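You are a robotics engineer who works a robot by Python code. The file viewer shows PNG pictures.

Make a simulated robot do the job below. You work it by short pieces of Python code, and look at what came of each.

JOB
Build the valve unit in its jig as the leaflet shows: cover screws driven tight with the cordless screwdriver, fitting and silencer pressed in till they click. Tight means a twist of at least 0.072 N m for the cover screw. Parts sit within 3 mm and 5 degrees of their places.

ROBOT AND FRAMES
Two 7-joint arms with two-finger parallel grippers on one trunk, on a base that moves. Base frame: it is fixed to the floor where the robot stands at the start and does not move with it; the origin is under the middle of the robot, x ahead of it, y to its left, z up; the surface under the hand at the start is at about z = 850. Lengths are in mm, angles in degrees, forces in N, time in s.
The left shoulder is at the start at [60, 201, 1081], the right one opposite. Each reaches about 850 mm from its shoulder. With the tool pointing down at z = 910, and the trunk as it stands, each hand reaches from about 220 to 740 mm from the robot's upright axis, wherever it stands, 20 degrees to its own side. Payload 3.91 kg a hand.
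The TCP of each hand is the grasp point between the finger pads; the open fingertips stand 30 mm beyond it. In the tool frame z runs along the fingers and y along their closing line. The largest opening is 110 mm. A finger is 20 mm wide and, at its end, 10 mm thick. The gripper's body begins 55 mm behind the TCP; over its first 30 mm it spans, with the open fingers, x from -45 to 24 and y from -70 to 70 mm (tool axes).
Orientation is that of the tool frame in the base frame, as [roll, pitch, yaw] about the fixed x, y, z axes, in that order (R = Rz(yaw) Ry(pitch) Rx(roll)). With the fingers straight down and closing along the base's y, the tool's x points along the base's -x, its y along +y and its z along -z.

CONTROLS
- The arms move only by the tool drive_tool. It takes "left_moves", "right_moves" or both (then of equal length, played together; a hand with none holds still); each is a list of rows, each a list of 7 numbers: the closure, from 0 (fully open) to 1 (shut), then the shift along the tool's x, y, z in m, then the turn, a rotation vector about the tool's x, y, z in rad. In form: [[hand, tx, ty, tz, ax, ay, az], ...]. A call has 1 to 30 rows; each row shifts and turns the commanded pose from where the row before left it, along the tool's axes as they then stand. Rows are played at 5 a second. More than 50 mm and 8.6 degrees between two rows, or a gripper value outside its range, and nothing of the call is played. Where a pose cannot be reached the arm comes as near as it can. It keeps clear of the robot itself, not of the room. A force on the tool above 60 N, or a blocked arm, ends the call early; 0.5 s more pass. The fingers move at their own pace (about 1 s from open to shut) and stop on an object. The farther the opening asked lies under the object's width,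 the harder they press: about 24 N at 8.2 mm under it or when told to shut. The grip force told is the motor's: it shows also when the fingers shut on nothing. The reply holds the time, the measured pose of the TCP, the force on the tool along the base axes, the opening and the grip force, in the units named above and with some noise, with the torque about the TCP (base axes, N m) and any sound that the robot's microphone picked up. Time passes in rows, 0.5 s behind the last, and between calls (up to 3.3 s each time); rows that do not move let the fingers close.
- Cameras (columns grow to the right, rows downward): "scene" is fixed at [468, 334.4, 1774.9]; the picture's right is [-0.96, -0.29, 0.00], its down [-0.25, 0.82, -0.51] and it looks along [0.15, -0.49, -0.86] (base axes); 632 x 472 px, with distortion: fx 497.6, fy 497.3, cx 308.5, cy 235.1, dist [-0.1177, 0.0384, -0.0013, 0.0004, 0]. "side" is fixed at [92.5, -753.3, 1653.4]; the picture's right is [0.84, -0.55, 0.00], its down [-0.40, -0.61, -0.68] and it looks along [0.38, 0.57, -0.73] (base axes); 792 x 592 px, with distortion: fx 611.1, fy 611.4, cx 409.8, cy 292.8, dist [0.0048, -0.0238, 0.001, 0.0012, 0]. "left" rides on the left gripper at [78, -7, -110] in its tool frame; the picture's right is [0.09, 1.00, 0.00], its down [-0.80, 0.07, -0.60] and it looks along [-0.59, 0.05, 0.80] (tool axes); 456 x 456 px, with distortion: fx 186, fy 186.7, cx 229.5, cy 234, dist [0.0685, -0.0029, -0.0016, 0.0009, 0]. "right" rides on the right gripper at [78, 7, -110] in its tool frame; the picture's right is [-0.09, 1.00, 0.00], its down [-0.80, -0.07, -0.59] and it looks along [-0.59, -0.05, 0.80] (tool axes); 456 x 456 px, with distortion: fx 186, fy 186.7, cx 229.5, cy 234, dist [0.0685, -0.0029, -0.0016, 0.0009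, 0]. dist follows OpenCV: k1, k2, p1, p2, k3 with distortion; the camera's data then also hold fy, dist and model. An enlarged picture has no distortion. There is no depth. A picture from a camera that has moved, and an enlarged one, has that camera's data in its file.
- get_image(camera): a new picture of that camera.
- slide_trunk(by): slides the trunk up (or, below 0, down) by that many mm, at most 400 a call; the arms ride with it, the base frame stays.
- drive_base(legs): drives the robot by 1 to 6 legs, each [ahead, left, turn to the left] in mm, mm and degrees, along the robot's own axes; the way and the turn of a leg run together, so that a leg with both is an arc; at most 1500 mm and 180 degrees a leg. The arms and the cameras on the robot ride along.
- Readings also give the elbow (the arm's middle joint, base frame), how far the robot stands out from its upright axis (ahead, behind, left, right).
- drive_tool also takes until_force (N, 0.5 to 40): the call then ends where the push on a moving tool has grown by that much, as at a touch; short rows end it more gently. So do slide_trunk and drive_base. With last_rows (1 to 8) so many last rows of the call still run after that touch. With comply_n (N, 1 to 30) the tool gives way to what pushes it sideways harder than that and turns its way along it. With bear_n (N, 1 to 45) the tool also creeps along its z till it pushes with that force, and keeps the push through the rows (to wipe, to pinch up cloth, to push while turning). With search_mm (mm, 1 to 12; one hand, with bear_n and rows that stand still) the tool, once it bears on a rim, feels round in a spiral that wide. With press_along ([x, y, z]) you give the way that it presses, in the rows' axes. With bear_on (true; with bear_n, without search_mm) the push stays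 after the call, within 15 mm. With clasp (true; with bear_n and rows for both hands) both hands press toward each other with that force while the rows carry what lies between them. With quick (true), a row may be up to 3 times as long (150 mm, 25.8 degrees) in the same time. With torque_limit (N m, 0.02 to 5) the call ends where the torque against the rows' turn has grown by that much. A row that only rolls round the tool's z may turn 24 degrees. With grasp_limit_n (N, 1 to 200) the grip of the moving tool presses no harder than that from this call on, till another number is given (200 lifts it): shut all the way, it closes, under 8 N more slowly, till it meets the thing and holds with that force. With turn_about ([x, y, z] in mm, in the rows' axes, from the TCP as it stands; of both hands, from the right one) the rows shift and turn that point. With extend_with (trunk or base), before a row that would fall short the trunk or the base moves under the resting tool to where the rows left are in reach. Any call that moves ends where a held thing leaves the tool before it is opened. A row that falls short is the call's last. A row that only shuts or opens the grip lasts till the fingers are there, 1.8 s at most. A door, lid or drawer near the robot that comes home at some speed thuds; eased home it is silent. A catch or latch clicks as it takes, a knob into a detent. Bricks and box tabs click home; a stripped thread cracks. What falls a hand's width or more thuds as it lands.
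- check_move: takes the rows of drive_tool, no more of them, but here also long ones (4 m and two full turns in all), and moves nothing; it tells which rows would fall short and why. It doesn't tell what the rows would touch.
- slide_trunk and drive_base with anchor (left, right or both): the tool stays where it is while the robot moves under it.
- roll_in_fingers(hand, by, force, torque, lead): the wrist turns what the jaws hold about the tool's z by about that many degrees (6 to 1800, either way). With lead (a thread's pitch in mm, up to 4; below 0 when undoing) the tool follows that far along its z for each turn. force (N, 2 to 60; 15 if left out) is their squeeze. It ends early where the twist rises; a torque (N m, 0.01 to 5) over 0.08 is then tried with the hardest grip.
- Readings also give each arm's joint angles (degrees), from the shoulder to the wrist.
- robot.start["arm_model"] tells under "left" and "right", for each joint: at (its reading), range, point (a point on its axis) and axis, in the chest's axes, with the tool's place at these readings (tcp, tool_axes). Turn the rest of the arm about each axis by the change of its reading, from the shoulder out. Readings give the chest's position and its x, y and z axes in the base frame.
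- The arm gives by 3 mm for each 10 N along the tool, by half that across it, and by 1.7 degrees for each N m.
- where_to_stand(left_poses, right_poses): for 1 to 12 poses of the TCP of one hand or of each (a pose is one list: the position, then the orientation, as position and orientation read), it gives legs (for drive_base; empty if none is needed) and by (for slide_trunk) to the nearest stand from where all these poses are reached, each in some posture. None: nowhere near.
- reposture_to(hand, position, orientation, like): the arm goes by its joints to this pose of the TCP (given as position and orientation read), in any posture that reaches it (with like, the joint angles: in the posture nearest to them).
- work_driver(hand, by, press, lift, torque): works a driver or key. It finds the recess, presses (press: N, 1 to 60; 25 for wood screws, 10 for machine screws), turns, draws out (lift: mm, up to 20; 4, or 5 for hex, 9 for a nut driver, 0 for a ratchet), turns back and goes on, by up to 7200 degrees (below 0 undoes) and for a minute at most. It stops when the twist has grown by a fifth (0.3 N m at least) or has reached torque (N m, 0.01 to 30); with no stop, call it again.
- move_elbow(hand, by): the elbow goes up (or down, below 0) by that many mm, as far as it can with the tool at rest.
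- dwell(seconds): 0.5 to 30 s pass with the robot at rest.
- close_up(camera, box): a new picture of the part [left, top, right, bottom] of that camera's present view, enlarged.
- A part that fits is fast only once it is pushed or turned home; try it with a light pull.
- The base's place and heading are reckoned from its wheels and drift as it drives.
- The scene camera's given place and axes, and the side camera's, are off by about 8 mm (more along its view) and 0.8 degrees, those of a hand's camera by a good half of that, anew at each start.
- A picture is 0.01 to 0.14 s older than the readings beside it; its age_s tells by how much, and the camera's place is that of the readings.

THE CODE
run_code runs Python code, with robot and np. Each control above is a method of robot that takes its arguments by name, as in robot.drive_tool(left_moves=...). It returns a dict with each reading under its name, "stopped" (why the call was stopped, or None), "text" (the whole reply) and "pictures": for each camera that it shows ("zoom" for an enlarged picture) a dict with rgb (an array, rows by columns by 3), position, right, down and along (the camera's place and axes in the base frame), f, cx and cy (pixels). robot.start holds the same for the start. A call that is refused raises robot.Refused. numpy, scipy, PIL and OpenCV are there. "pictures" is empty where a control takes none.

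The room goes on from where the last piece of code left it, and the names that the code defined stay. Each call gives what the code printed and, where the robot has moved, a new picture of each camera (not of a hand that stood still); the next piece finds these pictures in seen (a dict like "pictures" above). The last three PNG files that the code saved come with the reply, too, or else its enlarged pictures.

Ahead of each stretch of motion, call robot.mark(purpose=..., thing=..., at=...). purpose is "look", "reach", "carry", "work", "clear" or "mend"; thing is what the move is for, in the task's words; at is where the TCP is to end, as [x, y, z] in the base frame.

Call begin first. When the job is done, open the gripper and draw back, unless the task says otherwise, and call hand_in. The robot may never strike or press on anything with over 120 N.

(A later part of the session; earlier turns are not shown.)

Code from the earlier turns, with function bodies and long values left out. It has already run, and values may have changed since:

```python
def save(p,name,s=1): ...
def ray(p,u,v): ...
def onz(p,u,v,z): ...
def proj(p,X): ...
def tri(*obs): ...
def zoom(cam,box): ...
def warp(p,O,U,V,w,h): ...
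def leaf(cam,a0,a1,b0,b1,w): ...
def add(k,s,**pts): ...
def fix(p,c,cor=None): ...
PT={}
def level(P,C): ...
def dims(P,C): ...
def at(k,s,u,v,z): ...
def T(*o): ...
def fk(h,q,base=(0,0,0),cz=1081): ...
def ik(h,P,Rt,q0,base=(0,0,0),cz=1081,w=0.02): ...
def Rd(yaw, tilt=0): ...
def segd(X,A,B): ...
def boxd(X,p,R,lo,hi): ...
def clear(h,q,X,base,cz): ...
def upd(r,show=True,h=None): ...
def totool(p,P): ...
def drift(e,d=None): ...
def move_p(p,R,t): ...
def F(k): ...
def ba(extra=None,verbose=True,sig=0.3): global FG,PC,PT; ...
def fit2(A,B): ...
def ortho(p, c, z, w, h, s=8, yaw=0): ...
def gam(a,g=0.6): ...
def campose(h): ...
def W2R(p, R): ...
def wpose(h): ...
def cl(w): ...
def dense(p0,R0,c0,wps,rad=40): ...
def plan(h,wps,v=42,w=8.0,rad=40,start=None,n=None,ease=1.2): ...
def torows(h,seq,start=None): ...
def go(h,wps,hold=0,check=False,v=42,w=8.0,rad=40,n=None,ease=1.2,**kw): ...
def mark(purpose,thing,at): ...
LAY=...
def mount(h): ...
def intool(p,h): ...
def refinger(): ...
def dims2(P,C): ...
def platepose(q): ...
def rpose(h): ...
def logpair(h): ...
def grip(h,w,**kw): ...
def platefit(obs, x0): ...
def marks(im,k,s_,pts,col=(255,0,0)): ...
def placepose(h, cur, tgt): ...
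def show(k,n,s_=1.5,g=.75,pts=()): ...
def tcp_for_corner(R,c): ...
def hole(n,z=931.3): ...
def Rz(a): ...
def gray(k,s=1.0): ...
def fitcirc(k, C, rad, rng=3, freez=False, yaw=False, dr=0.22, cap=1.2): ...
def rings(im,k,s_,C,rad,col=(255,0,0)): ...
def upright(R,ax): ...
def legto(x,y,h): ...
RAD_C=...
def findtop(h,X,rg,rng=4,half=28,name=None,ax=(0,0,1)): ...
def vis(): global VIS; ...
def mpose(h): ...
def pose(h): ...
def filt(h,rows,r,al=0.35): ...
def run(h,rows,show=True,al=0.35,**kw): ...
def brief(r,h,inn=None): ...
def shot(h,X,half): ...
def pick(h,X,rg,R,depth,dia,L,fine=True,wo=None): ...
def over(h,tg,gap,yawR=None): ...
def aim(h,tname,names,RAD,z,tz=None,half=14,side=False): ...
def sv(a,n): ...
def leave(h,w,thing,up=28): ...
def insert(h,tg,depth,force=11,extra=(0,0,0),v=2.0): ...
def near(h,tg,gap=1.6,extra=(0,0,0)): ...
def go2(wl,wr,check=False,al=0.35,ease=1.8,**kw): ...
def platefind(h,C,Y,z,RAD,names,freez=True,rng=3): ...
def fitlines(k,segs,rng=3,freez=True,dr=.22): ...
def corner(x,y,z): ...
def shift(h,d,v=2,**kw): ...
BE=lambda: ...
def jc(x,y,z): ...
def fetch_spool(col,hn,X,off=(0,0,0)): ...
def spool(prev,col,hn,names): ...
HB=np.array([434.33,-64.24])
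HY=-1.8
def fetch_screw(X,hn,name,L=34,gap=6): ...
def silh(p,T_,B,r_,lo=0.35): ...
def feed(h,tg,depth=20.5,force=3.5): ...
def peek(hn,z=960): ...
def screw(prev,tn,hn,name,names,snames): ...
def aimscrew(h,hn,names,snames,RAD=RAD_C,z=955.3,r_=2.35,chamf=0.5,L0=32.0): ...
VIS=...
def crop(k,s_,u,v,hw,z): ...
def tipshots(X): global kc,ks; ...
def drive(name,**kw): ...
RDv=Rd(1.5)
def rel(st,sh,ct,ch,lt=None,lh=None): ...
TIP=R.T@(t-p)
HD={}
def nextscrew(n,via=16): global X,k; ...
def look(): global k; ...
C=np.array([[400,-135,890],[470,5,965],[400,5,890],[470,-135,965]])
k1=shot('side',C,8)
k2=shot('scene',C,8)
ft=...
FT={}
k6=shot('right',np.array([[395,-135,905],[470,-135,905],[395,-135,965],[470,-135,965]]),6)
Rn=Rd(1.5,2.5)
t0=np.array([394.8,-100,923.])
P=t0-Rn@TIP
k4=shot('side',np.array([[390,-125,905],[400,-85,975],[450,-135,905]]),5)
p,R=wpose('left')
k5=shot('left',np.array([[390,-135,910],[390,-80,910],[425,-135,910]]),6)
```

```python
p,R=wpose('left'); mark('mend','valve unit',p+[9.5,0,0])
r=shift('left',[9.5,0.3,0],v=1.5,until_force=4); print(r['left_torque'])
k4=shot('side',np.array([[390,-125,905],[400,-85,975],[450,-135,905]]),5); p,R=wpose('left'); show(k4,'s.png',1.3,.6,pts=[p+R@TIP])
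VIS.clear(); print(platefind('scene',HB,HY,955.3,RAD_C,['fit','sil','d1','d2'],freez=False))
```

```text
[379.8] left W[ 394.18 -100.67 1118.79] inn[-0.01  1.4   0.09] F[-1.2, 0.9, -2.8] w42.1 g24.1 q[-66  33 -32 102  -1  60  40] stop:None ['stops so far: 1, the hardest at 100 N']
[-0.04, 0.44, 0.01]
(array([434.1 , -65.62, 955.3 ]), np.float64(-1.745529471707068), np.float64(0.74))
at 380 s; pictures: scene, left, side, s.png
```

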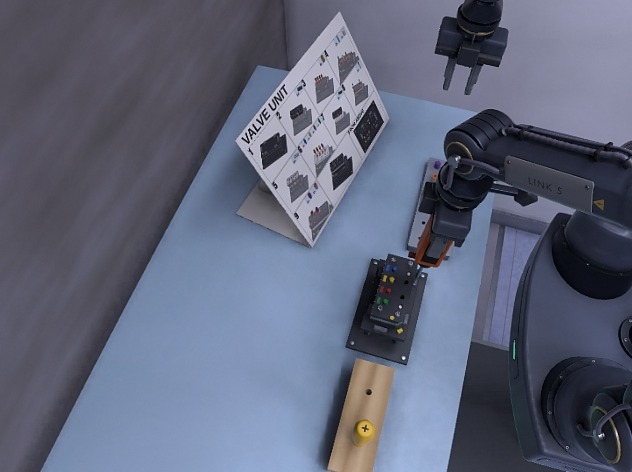

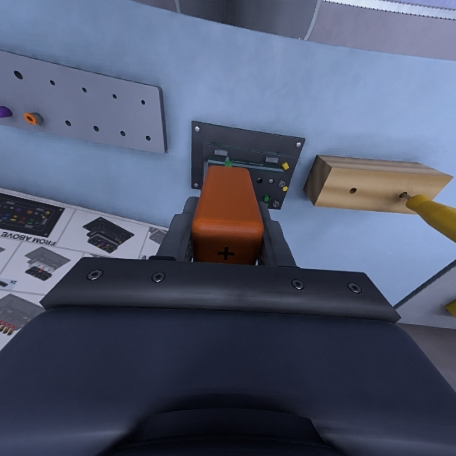

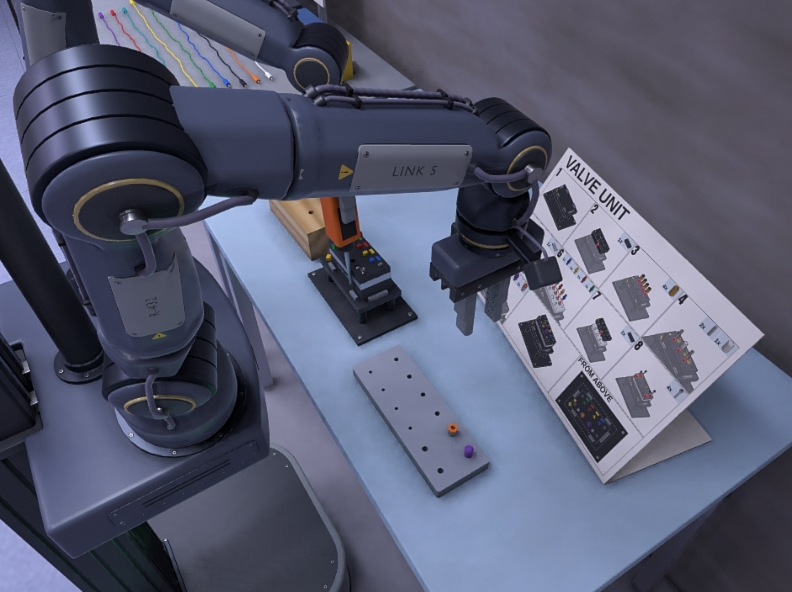

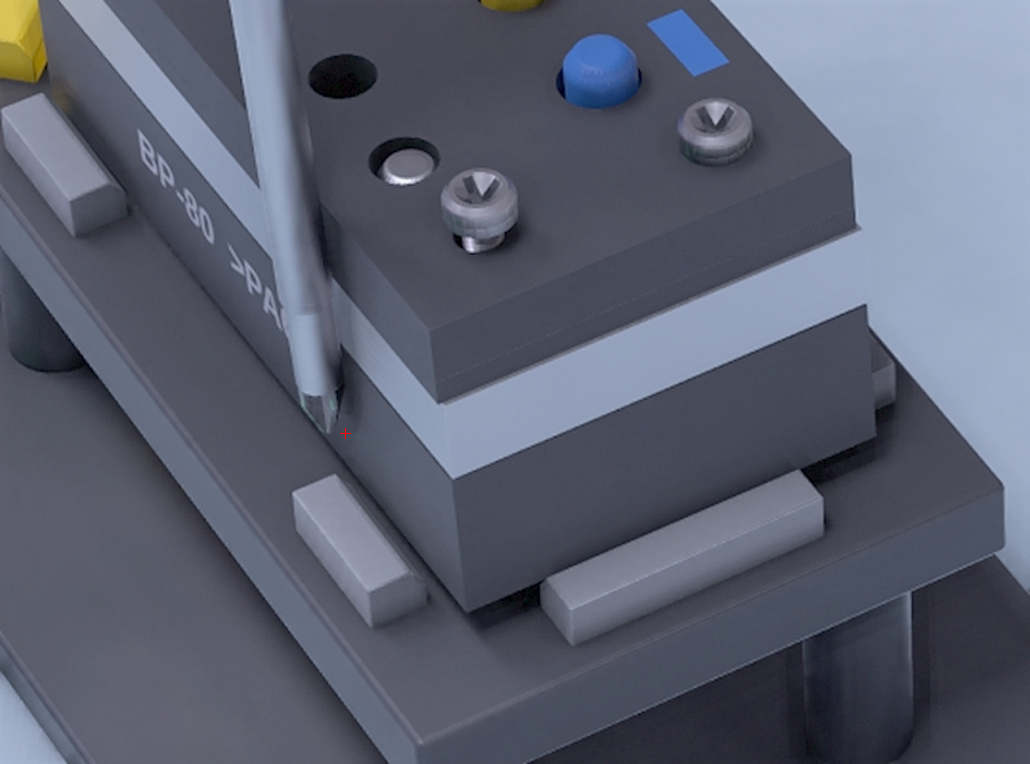

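```python
k1=shot('side',C,8); show(k1,'s.png',1.4,.7)
k2=shot('scene',C,8); show(k2,'c.png',1.6,.7)
k5=shot('left',np.array([[395,-135,910],[395,10,910],[425,-135,910]]),6); show(k5,'l.png',2,.6)
```

```text
at 380 s; pictures: s.png, c.png, l.png
```

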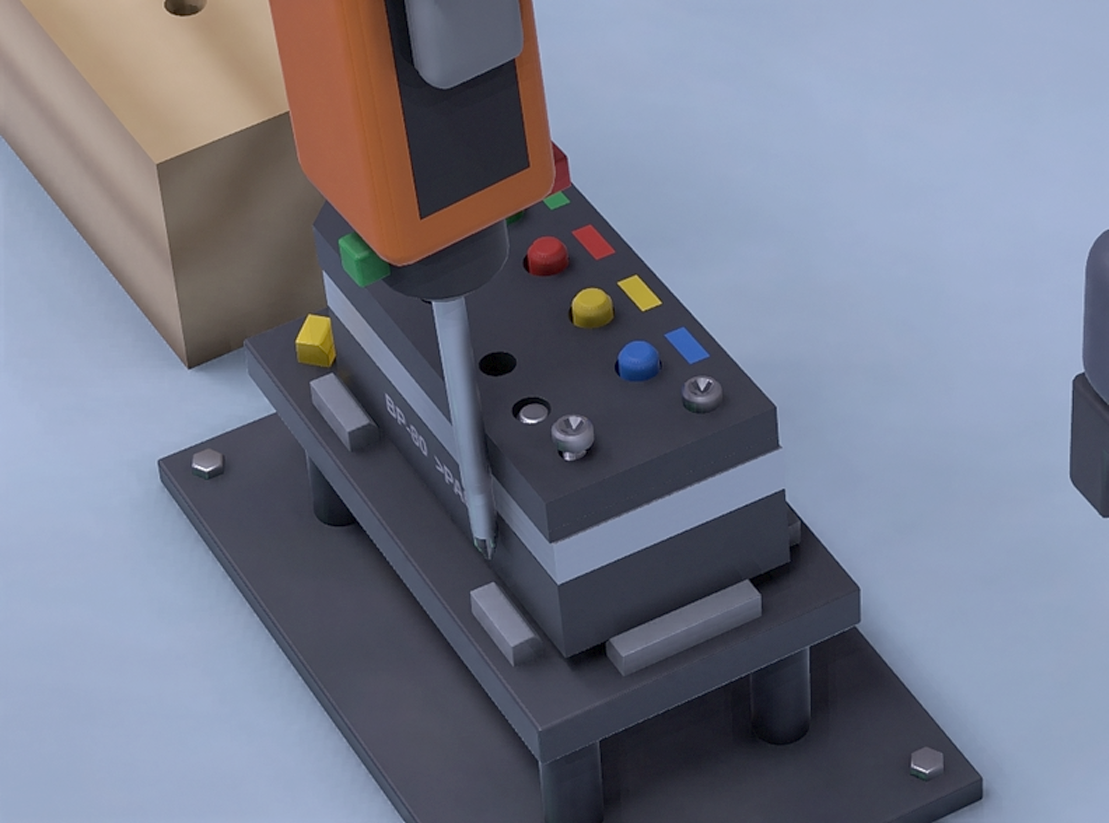

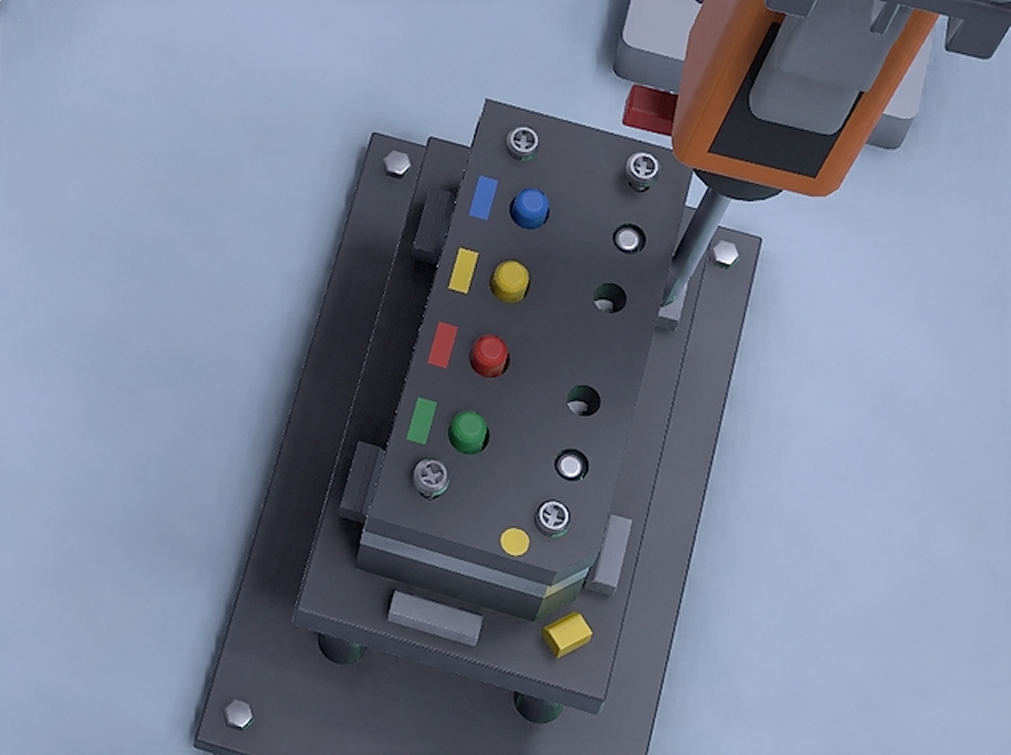

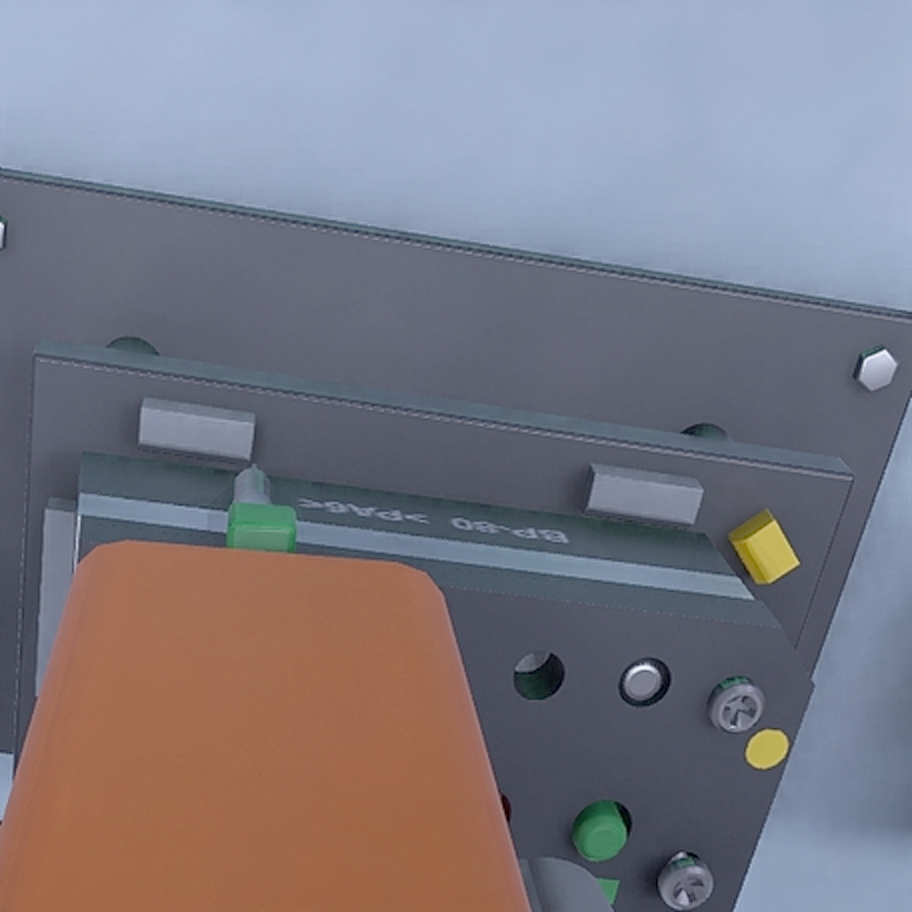

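```python
ft={'s3':((702,389),(523,141)),'s4':((573,428),(642,166)),'sil':((497,364),(610,298)),'dB':((531,411),(629,238)),'c+-':((775,406),(486,99))}
for n,(a,b) in ft.items():
    FT[n],e=T((k1,1.4,*a),(k2,1.6,*b)); print(n,FT[n],e)
print('s1',T((k5,2,738,707),(k2,1.6,553,516)),'s2',T((k5,2,687,884),(k2,1.6,431,476)),'dot',T((k5,2,767,749),(k2,1.6,515,541)))
# stops: k4 scale 1.3
for nm,uv,z in(('end stop foot outer L',(576,643),909.4),('end stop foot outer R',(824,533),909.4),('end stop foot inner L',(542,606),909.4),('-x stop foot outer',(375,627),909.4),('-x stop foot inner',(427,602),909.4),('+x stop foot outer',(895,401),909.4)):
    print(nm,at(k4,1.3,*uv,z))
e=at(k4,1.3,576,643,909.4)
for z in(914,915,916): print(z,at(k4,1.3,573,612,z),at(k4,1.3,549,579,z),at(k4,1.3,799,471,z))
for z in(910,912,914,916): print('body bottom',z,at(k4,1.3,469,611,z),at(k4,1.3,875,436,z))
```

```text
s3 [ 449.51 -115.21  965.11] [0.16, 0.16]
s4 [ 417.68 -114.26  969.19] [0.02, 0.02]
sil [418.01 -78.61 959.94] [0.06, 0.06]
dB [416.52 -96.8  960.83] [0.0, 0.0]
c+- [ 461.58 -126.39  962.65] [0.06, 0.06]
s1 (array([421.15, -15.42, 959.45]), [1.18, 1.18]) s2 (array([453.18, -16.04, 962.9 ]), [1.28, 1.28]) dot (array([429.  ,  -7.31, 956.85]), [1.33, 1.33])
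end stop foot outer L [ 416.02 -134.12  909.4 ]
end stop foot outer R [ 451.41 -134.8   909.4 ]
end stop foot inner L [ 415.66 -126.46  909.4 ]
-x stop foot outer [ 396.62 -118.34  909.4 ]
-x stop foot inner [ 404.09 -118.15  909.4 ]
+x stop foot outer [ 471.03 -120.05  909.4 ]
914 [ 416.36 -133.25  914.  ] [ 416.7  -126.84  914.  ] [ 452.18 -127.81  914.  ]
915 [ 415.92 -134.08  915.  ] [ 416.26 -127.68  915.  ] [ 451.7  -128.65  915.  ]
916 [ 415.48 -134.91  916.  ] [ 415.83 -128.52  916.  ] [ 451.22 -129.49  916.  ]
body bottom 910 [ 407.43 -122.8   910.  ] [ 465.34 -124.43  910.  ]
body bottom 912 [ 406.58 -124.48  912.  ] [ 464.35 -126.1   912.  ]
body bottom 914 [ 405.74 -126.17  914.  ] [ 463.35 -127.78  914.  ]
body bottom 916 [ 404.9  -127.85  916.  ] [ 462.35 -129.46  916.  ]
at 380 s; pictures: none, as the robot has not moved
```

```python
p,R=wpose('left'); t=p+R@TIP; print(t)
W=lambda x,y,z,Q:np.array([x,y,z])-Q@TIP
mark('mend','valve unit',W(434,-128,923.5,RDv))
r=go('left',[(W(399,-104,923.5,R),R,None,3),(W(398,-137,923.5,R),R,None,5),(W(430,-138,923.5,RDv),RDv,None,4),(W(434,-135,923.5,RDv),RDv)],v=9)
k4=shot('side',np.array([[390,-125,905],[400,-85,975],[450,-135,905]]),5); p,R=wpose('left'); show(k4,'s.png',1.3,.6,pts=[p+R@TIP])
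k5=shot('left',p+R@TIP,26); show(k5,'l.png',1.7,.6,pts=[p+R@TIP]); print(p+R@TIP)
```

```text
[403.88 -99.71 923.55]
[382.3] left W[ 432.61 -136.22 1119.01] inn[-0.51 -0.91  0.1 ] F[-0.1, 0.9, -3.6] w42.1 g24.4 q[-62  42 -30  89   4  66  37] stop:None ['stops so far: 1, the hardest at 100 N']
[ 434.2  -135.54  923.54]
at 382 s; pictures: scene, left, side, s.png, l.png
```

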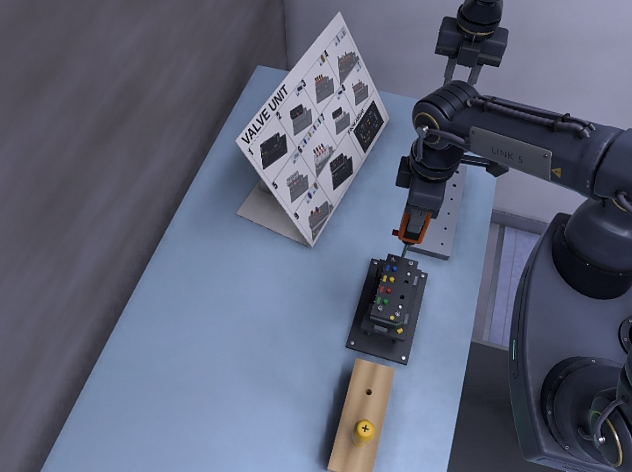

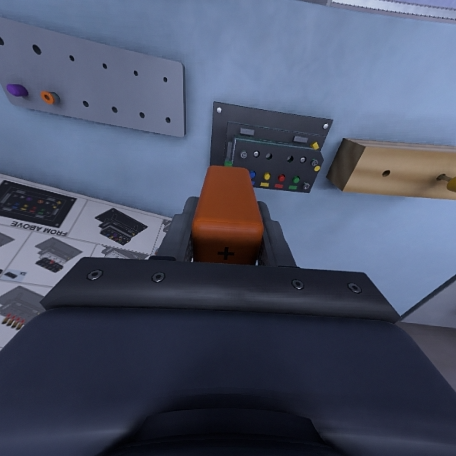

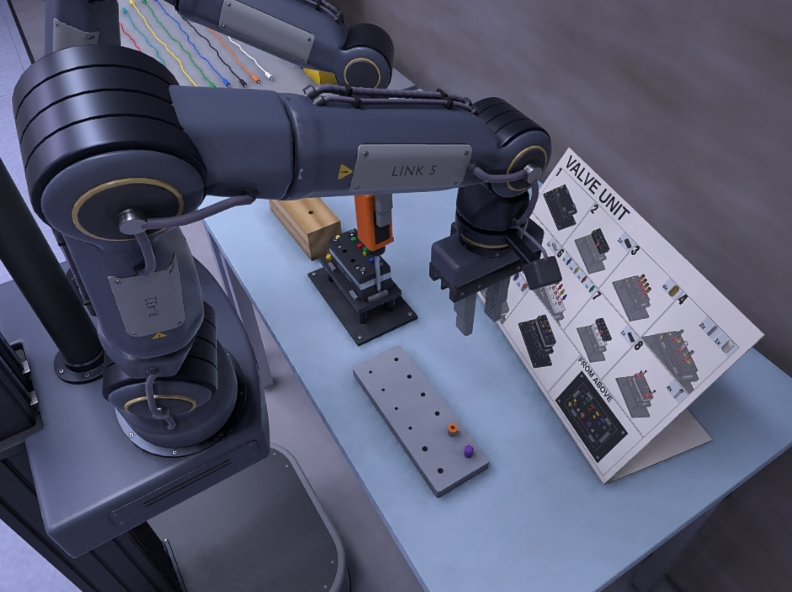

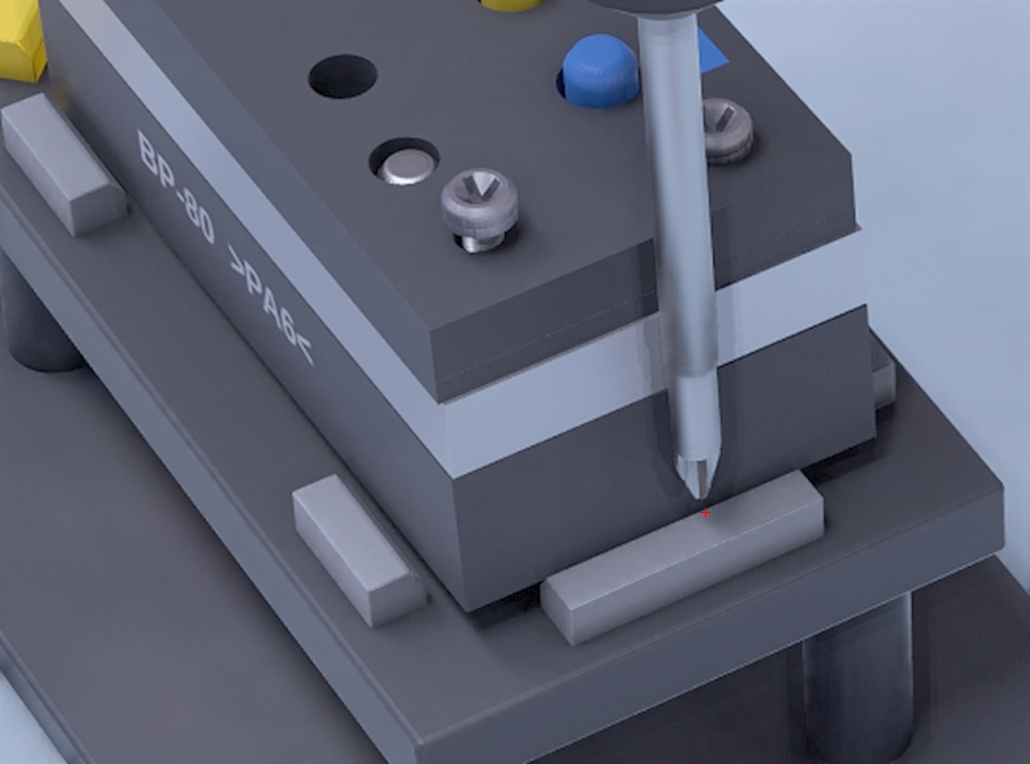

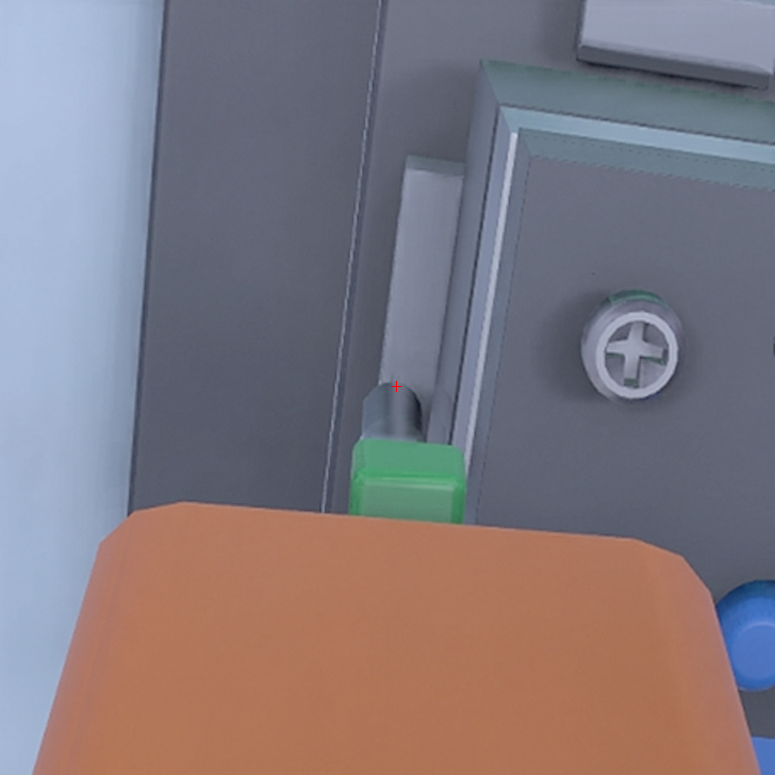

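```python
p,R=wpose('left'); mark('mend','valve unit',p+[0,7.5,0])
r=shift('left',[0,7.5,0],v=1.3,until_force=4); print(r['left_torque'])
k4=shot('side',np.array([[390,-125,905],[400,-85,975],[450,-135,905]]),5); p,R=wpose('left'); show(k4,'s.png',1.3,.6,pts=[p+R@TIP])
k5=shot('left',p+R@TIP,26); show(k5,'l.png',1.7,.6,pts=[p+R@TIP]); print(p+R@TIP)
```

```text
[384.1] left W[ 432.61 -128.72 1119.01] inn[ 1.05  1.25 -0.8 ] F[-0.1, -3.4, -4.2] w42.1 g24.3 q[-61  40 -30  90   4  65  36] stop:None ['stops so far: 1, the hardest at 100 N']
[-0.5, 0.05, 0.0]
[ 434.2  -128.04  923.54]
at 384 s; pictures: scene, left, side, s.png, l.png
```

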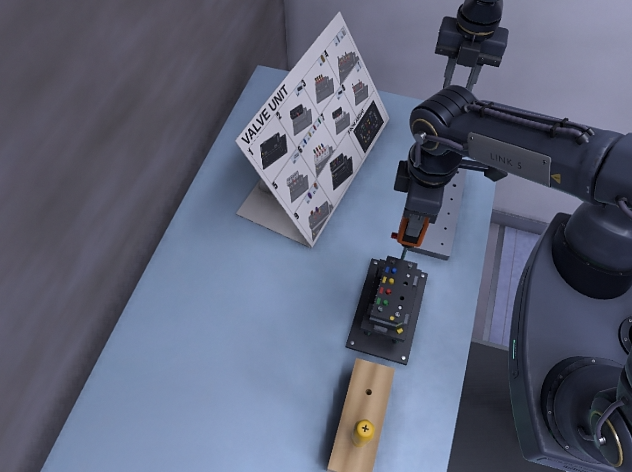

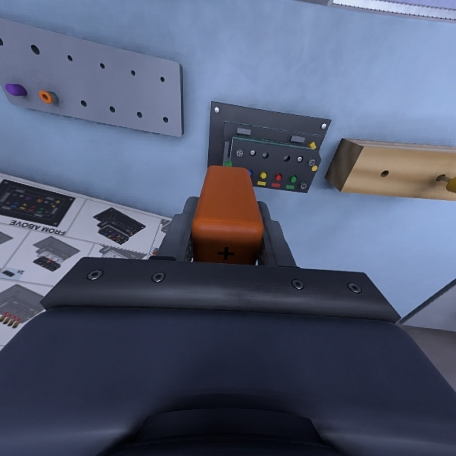

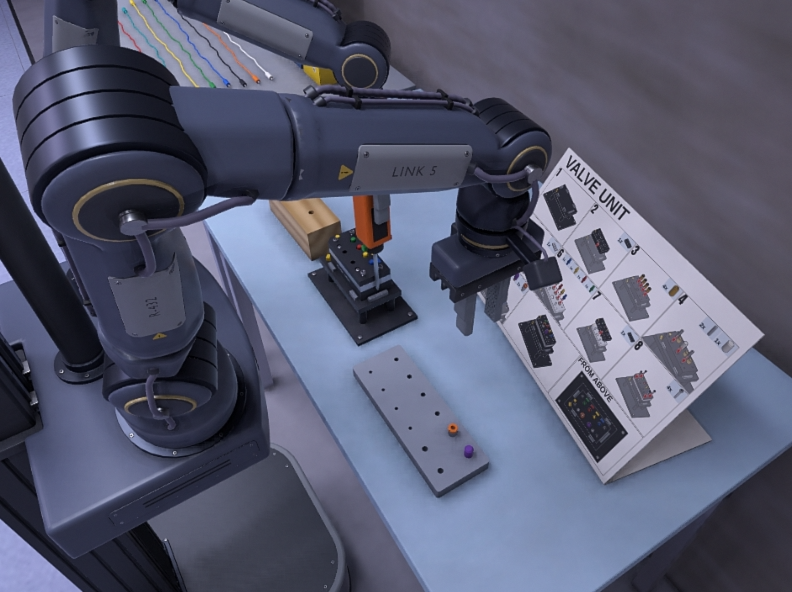

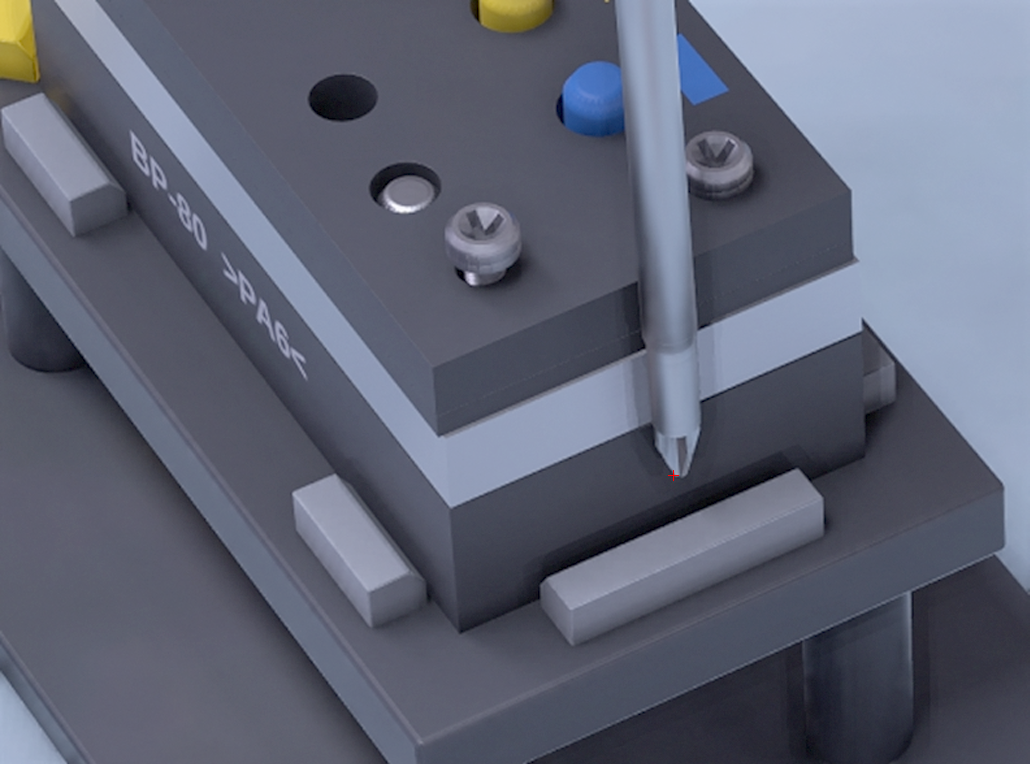

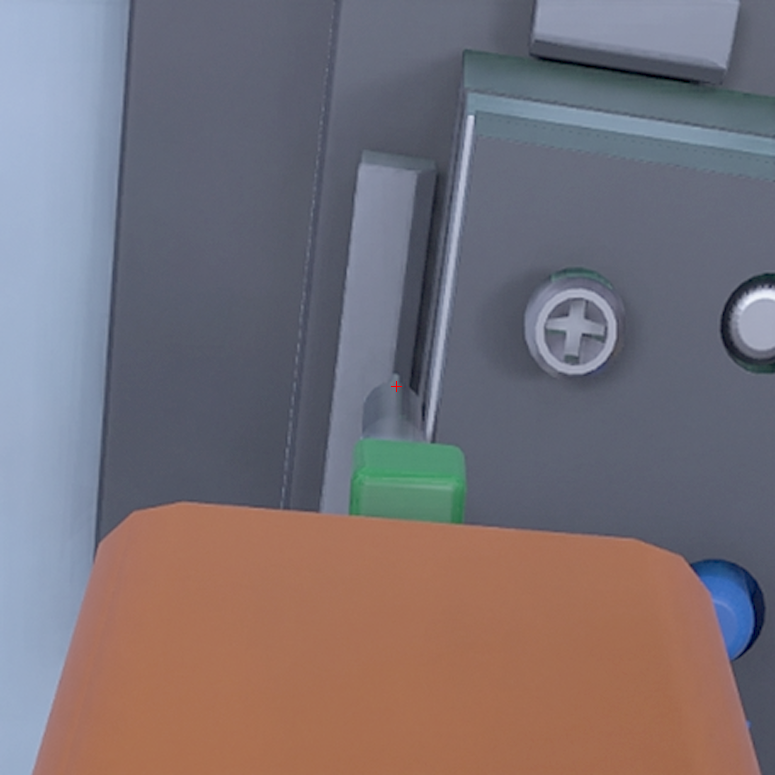

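```python
k1=shot('side',C,8); show(k1,'s.png',1.4,.7)
k2=shot('scene',C,8); show(k2,'c.png',1.6,.7)
print(platefind('scene',HB,HY,955.3,RAD_C,['fit','sil','d1','d2'],freez=False))
print('s4',at(k4,1.3,483,223,964.05),'s3',at(k4,1.3,718,152,959.9))
```

```text
(array([434.47, -63.37, 955.3 ]), np.float64(-1.352704286736738), np.float64(0.97))
s4 [ 417.83 -114.02  964.05] s3 [ 449.91 -115.02  959.9 ]
at 384 s; pictures: s.png, c.png
```

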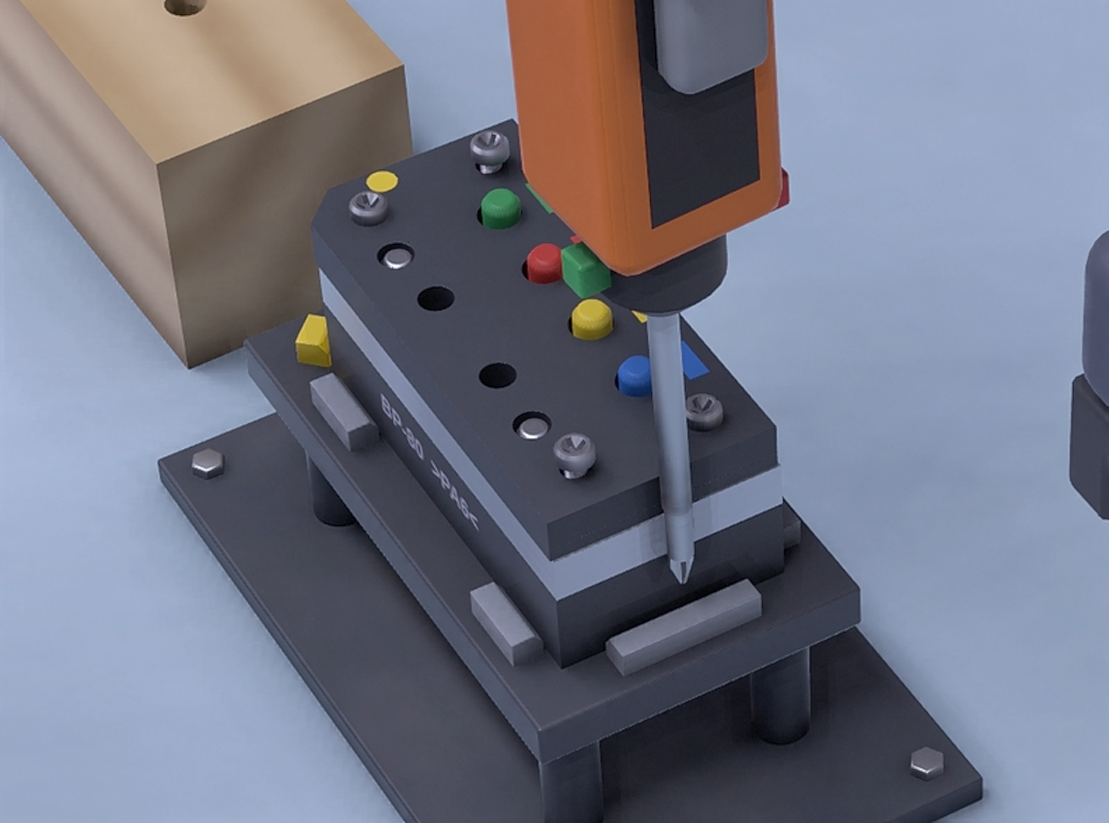

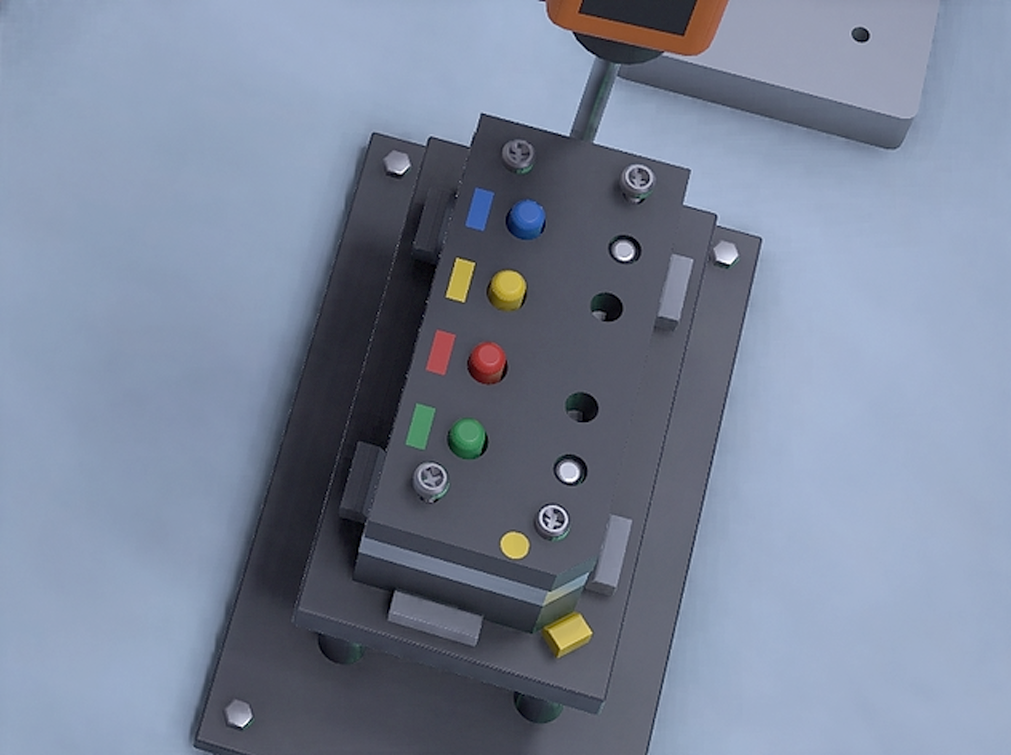

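```python
for n,(a,b) in {'s1':((369,201),(553,519)),'s2':((490,141),(431,478)),'s3':((704,406),(518,153)),'s4':((575,447),(637,179))}.items():
    HD[n],e=T((k1,1.4,*a),(k2,1.6,*b)); print(n,HD[n],e)
HB=np.array([434.47,-63.37]); HY=-1.35
TIP=TIP+[0.7,0,-0.5]
p,R=wpose('left'); X=HD['s4'].copy(); P=X+[0,0,6]-RDv@TIP; mark('carry','cordless screwdriver',P)
r=go('left',[(p+[0,-6,3],R,None,3),(np.array([p[0]-3,p[1]-6,P[2]+6]),RDv,None,8),(P+[0,0,5],RDv,None,4),(P,RDv)],v=12)
look()
```

```text
s1 [420.19 -13.95 959.59] [0.19, 0.19]
s2 [452.25 -14.55 963.34] [0.2, 0.2]
s3 [ 450.04 -114.63  959.13] [0.25, 0.25]
s4 [ 417.98 -113.7   962.75] [0.1, 0.1]
[386.0] left W[ 417.2  -113.83 1164.16] inn[-0.75  2.15  1.26] F[0.6, -0.4, -3.3] w42.1 g23.6 q[-64  34 -31  90   1  72  38] stop:None ['stops so far: 1, the hardest at 100 N']
tip est [ 417.95 -112.87  969.19]
at 386 s; pictures: scene, left, side, a.png, z.png
```

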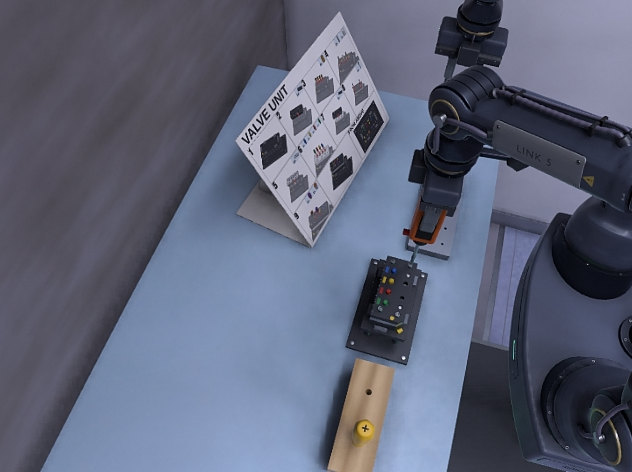

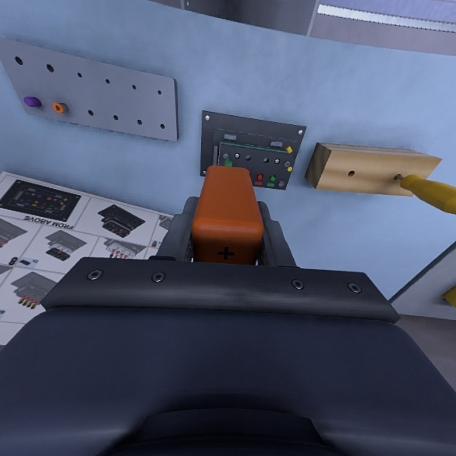

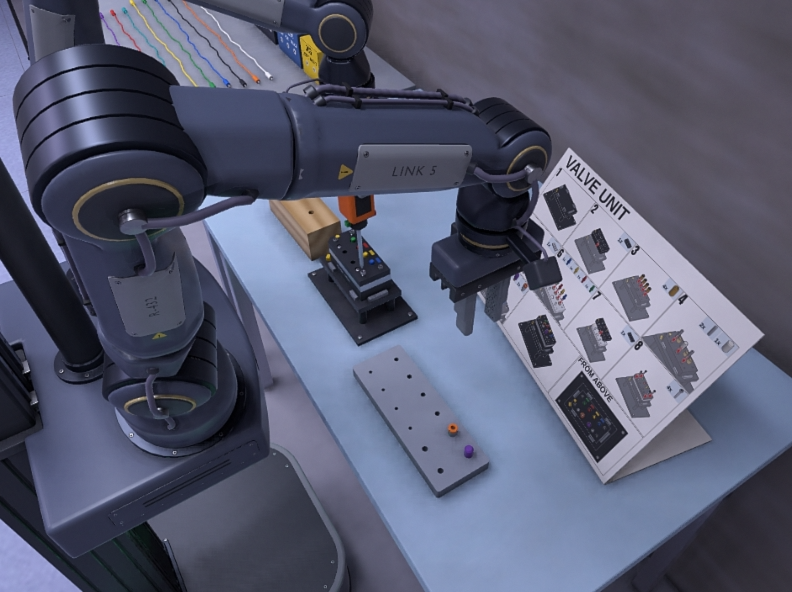

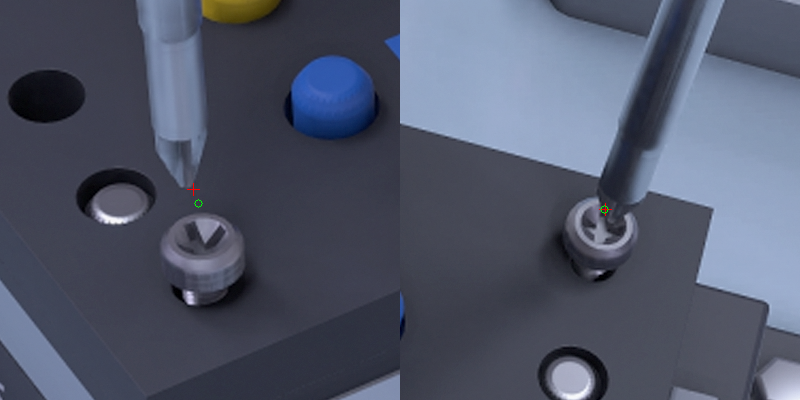

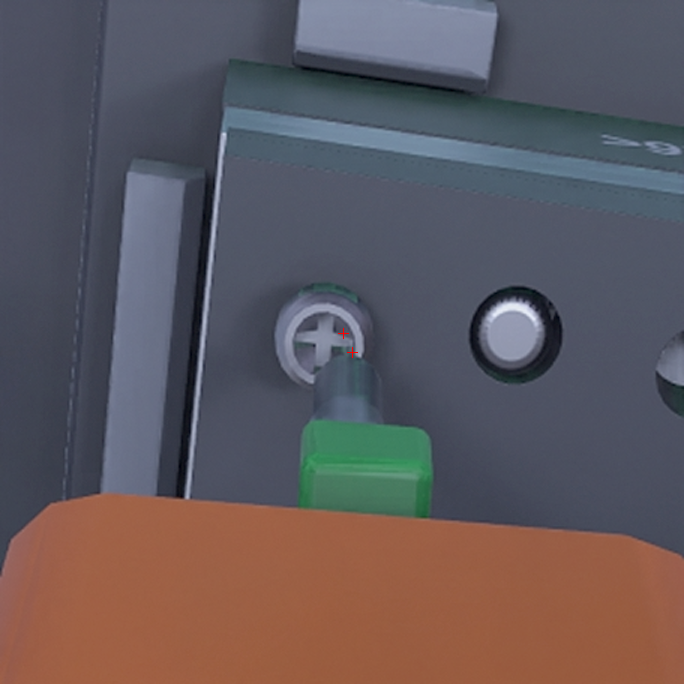

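```python
o=rel((187,188),(201,235),(606,226),(602,223),(352,350),(324,341))
t,h=o[1]; d=h-t; d[2]=0; print(d)
p,R=wpose('left'); mark('carry','cordless screwdriver',p+d)
r=shift('left',d*0.95); look()
```

```text
side+scene tip [ 417.65 -111.01  968.69] [0.3, 0.3] head [ 417.72 -113.82  963.98] [0.07, 0.07] tip-head [-0.08  2.81  4.7 ]
side+left tip [ 417.22 -112.85  970.59] [0.17, 0.17] head [ 417.64 -115.27  965.54] [0.54, 0.54] tip-head [-0.41  2.42  5.05]
[ 0.41 -2.42  0.  ]
[386.9] left W[ 417.59 -116.13 1164.16] inn[ 0.07 -0.24 -0.78] F[-0.4, -0.1, -2.6] w42.1 g23.5 q[-64  35 -31  89   1  72  38] stop:None ['stops so far: 1, the hardest at 100 N']
tip est [ 418.34 -115.17  969.19]
at 387 s; pictures: scene, left, side, a.png, z.png
```

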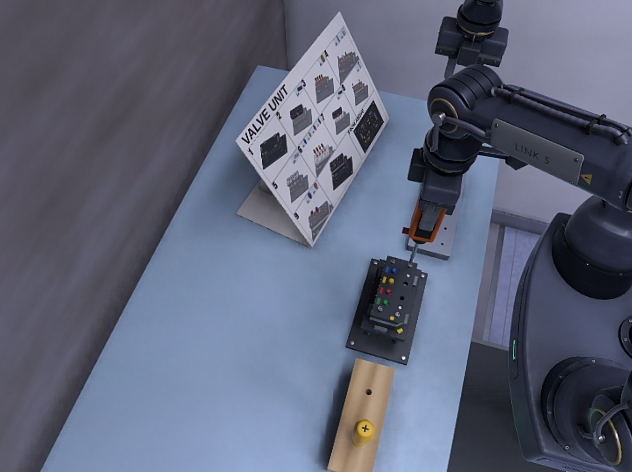

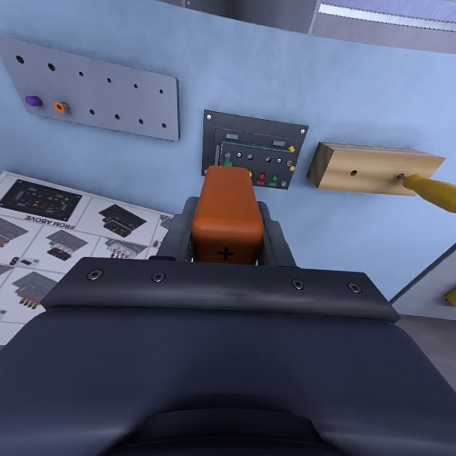

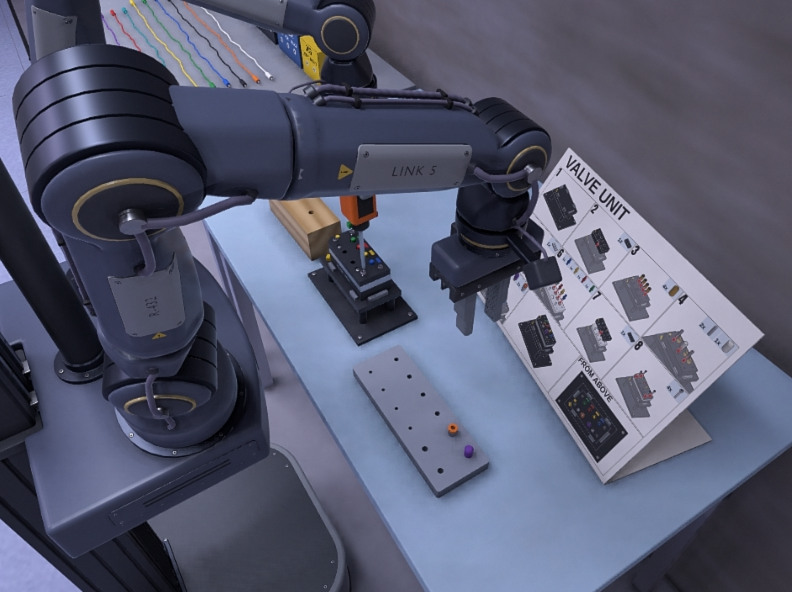

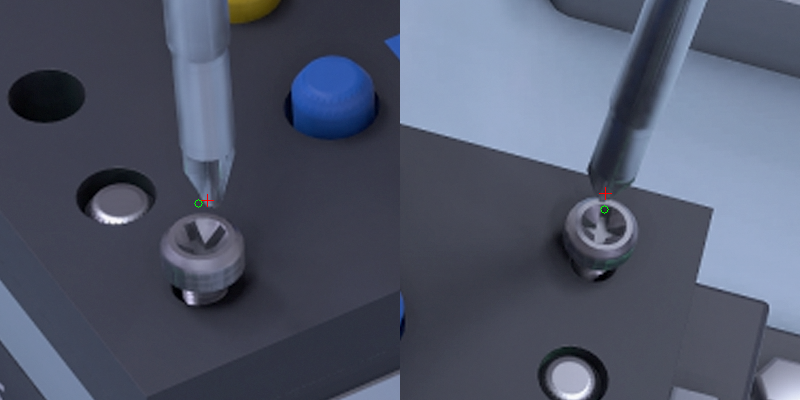

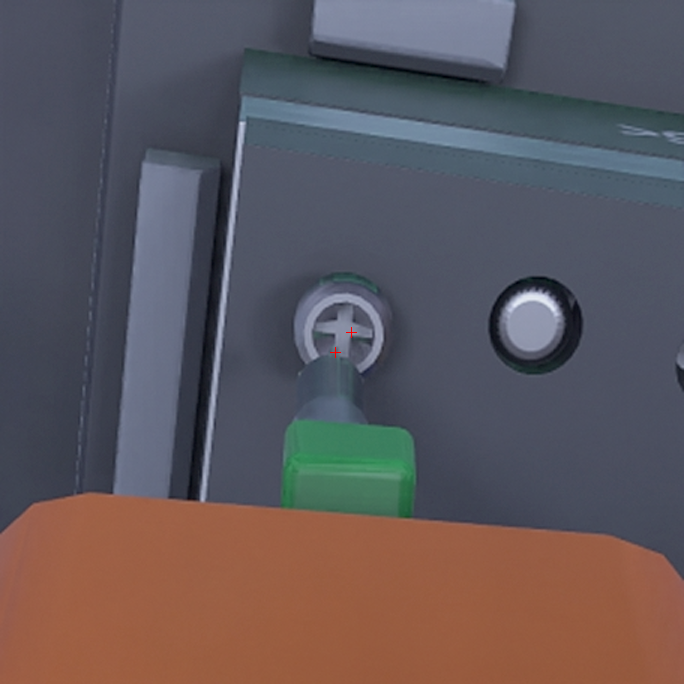

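```python
r=drive('cover screw',press=14,torque=0.10); R_s4=r
look()
```

```text
[408.9] left W[ 413.81 -114.3  1153.17] innNone F[-0.1, -0.8, -3.2] w42.1 g24.3 q[-64  35 -30  92   0  68  39] stop:the bit climbs out: the screw is home, or wants a harder push ['stops so far: 1, the hardest at 100 N', 'turned: 0.0']
stopped: the bit climbs out: the screw is home, or wants a harder push [0.0, 0.02, -0.02] [-179.7, 0.8, -177.5]
tip est [ 417.29 -114.23  958.23]
at 409 s; pictures: scene, right, left, side, a.png, z.png
```

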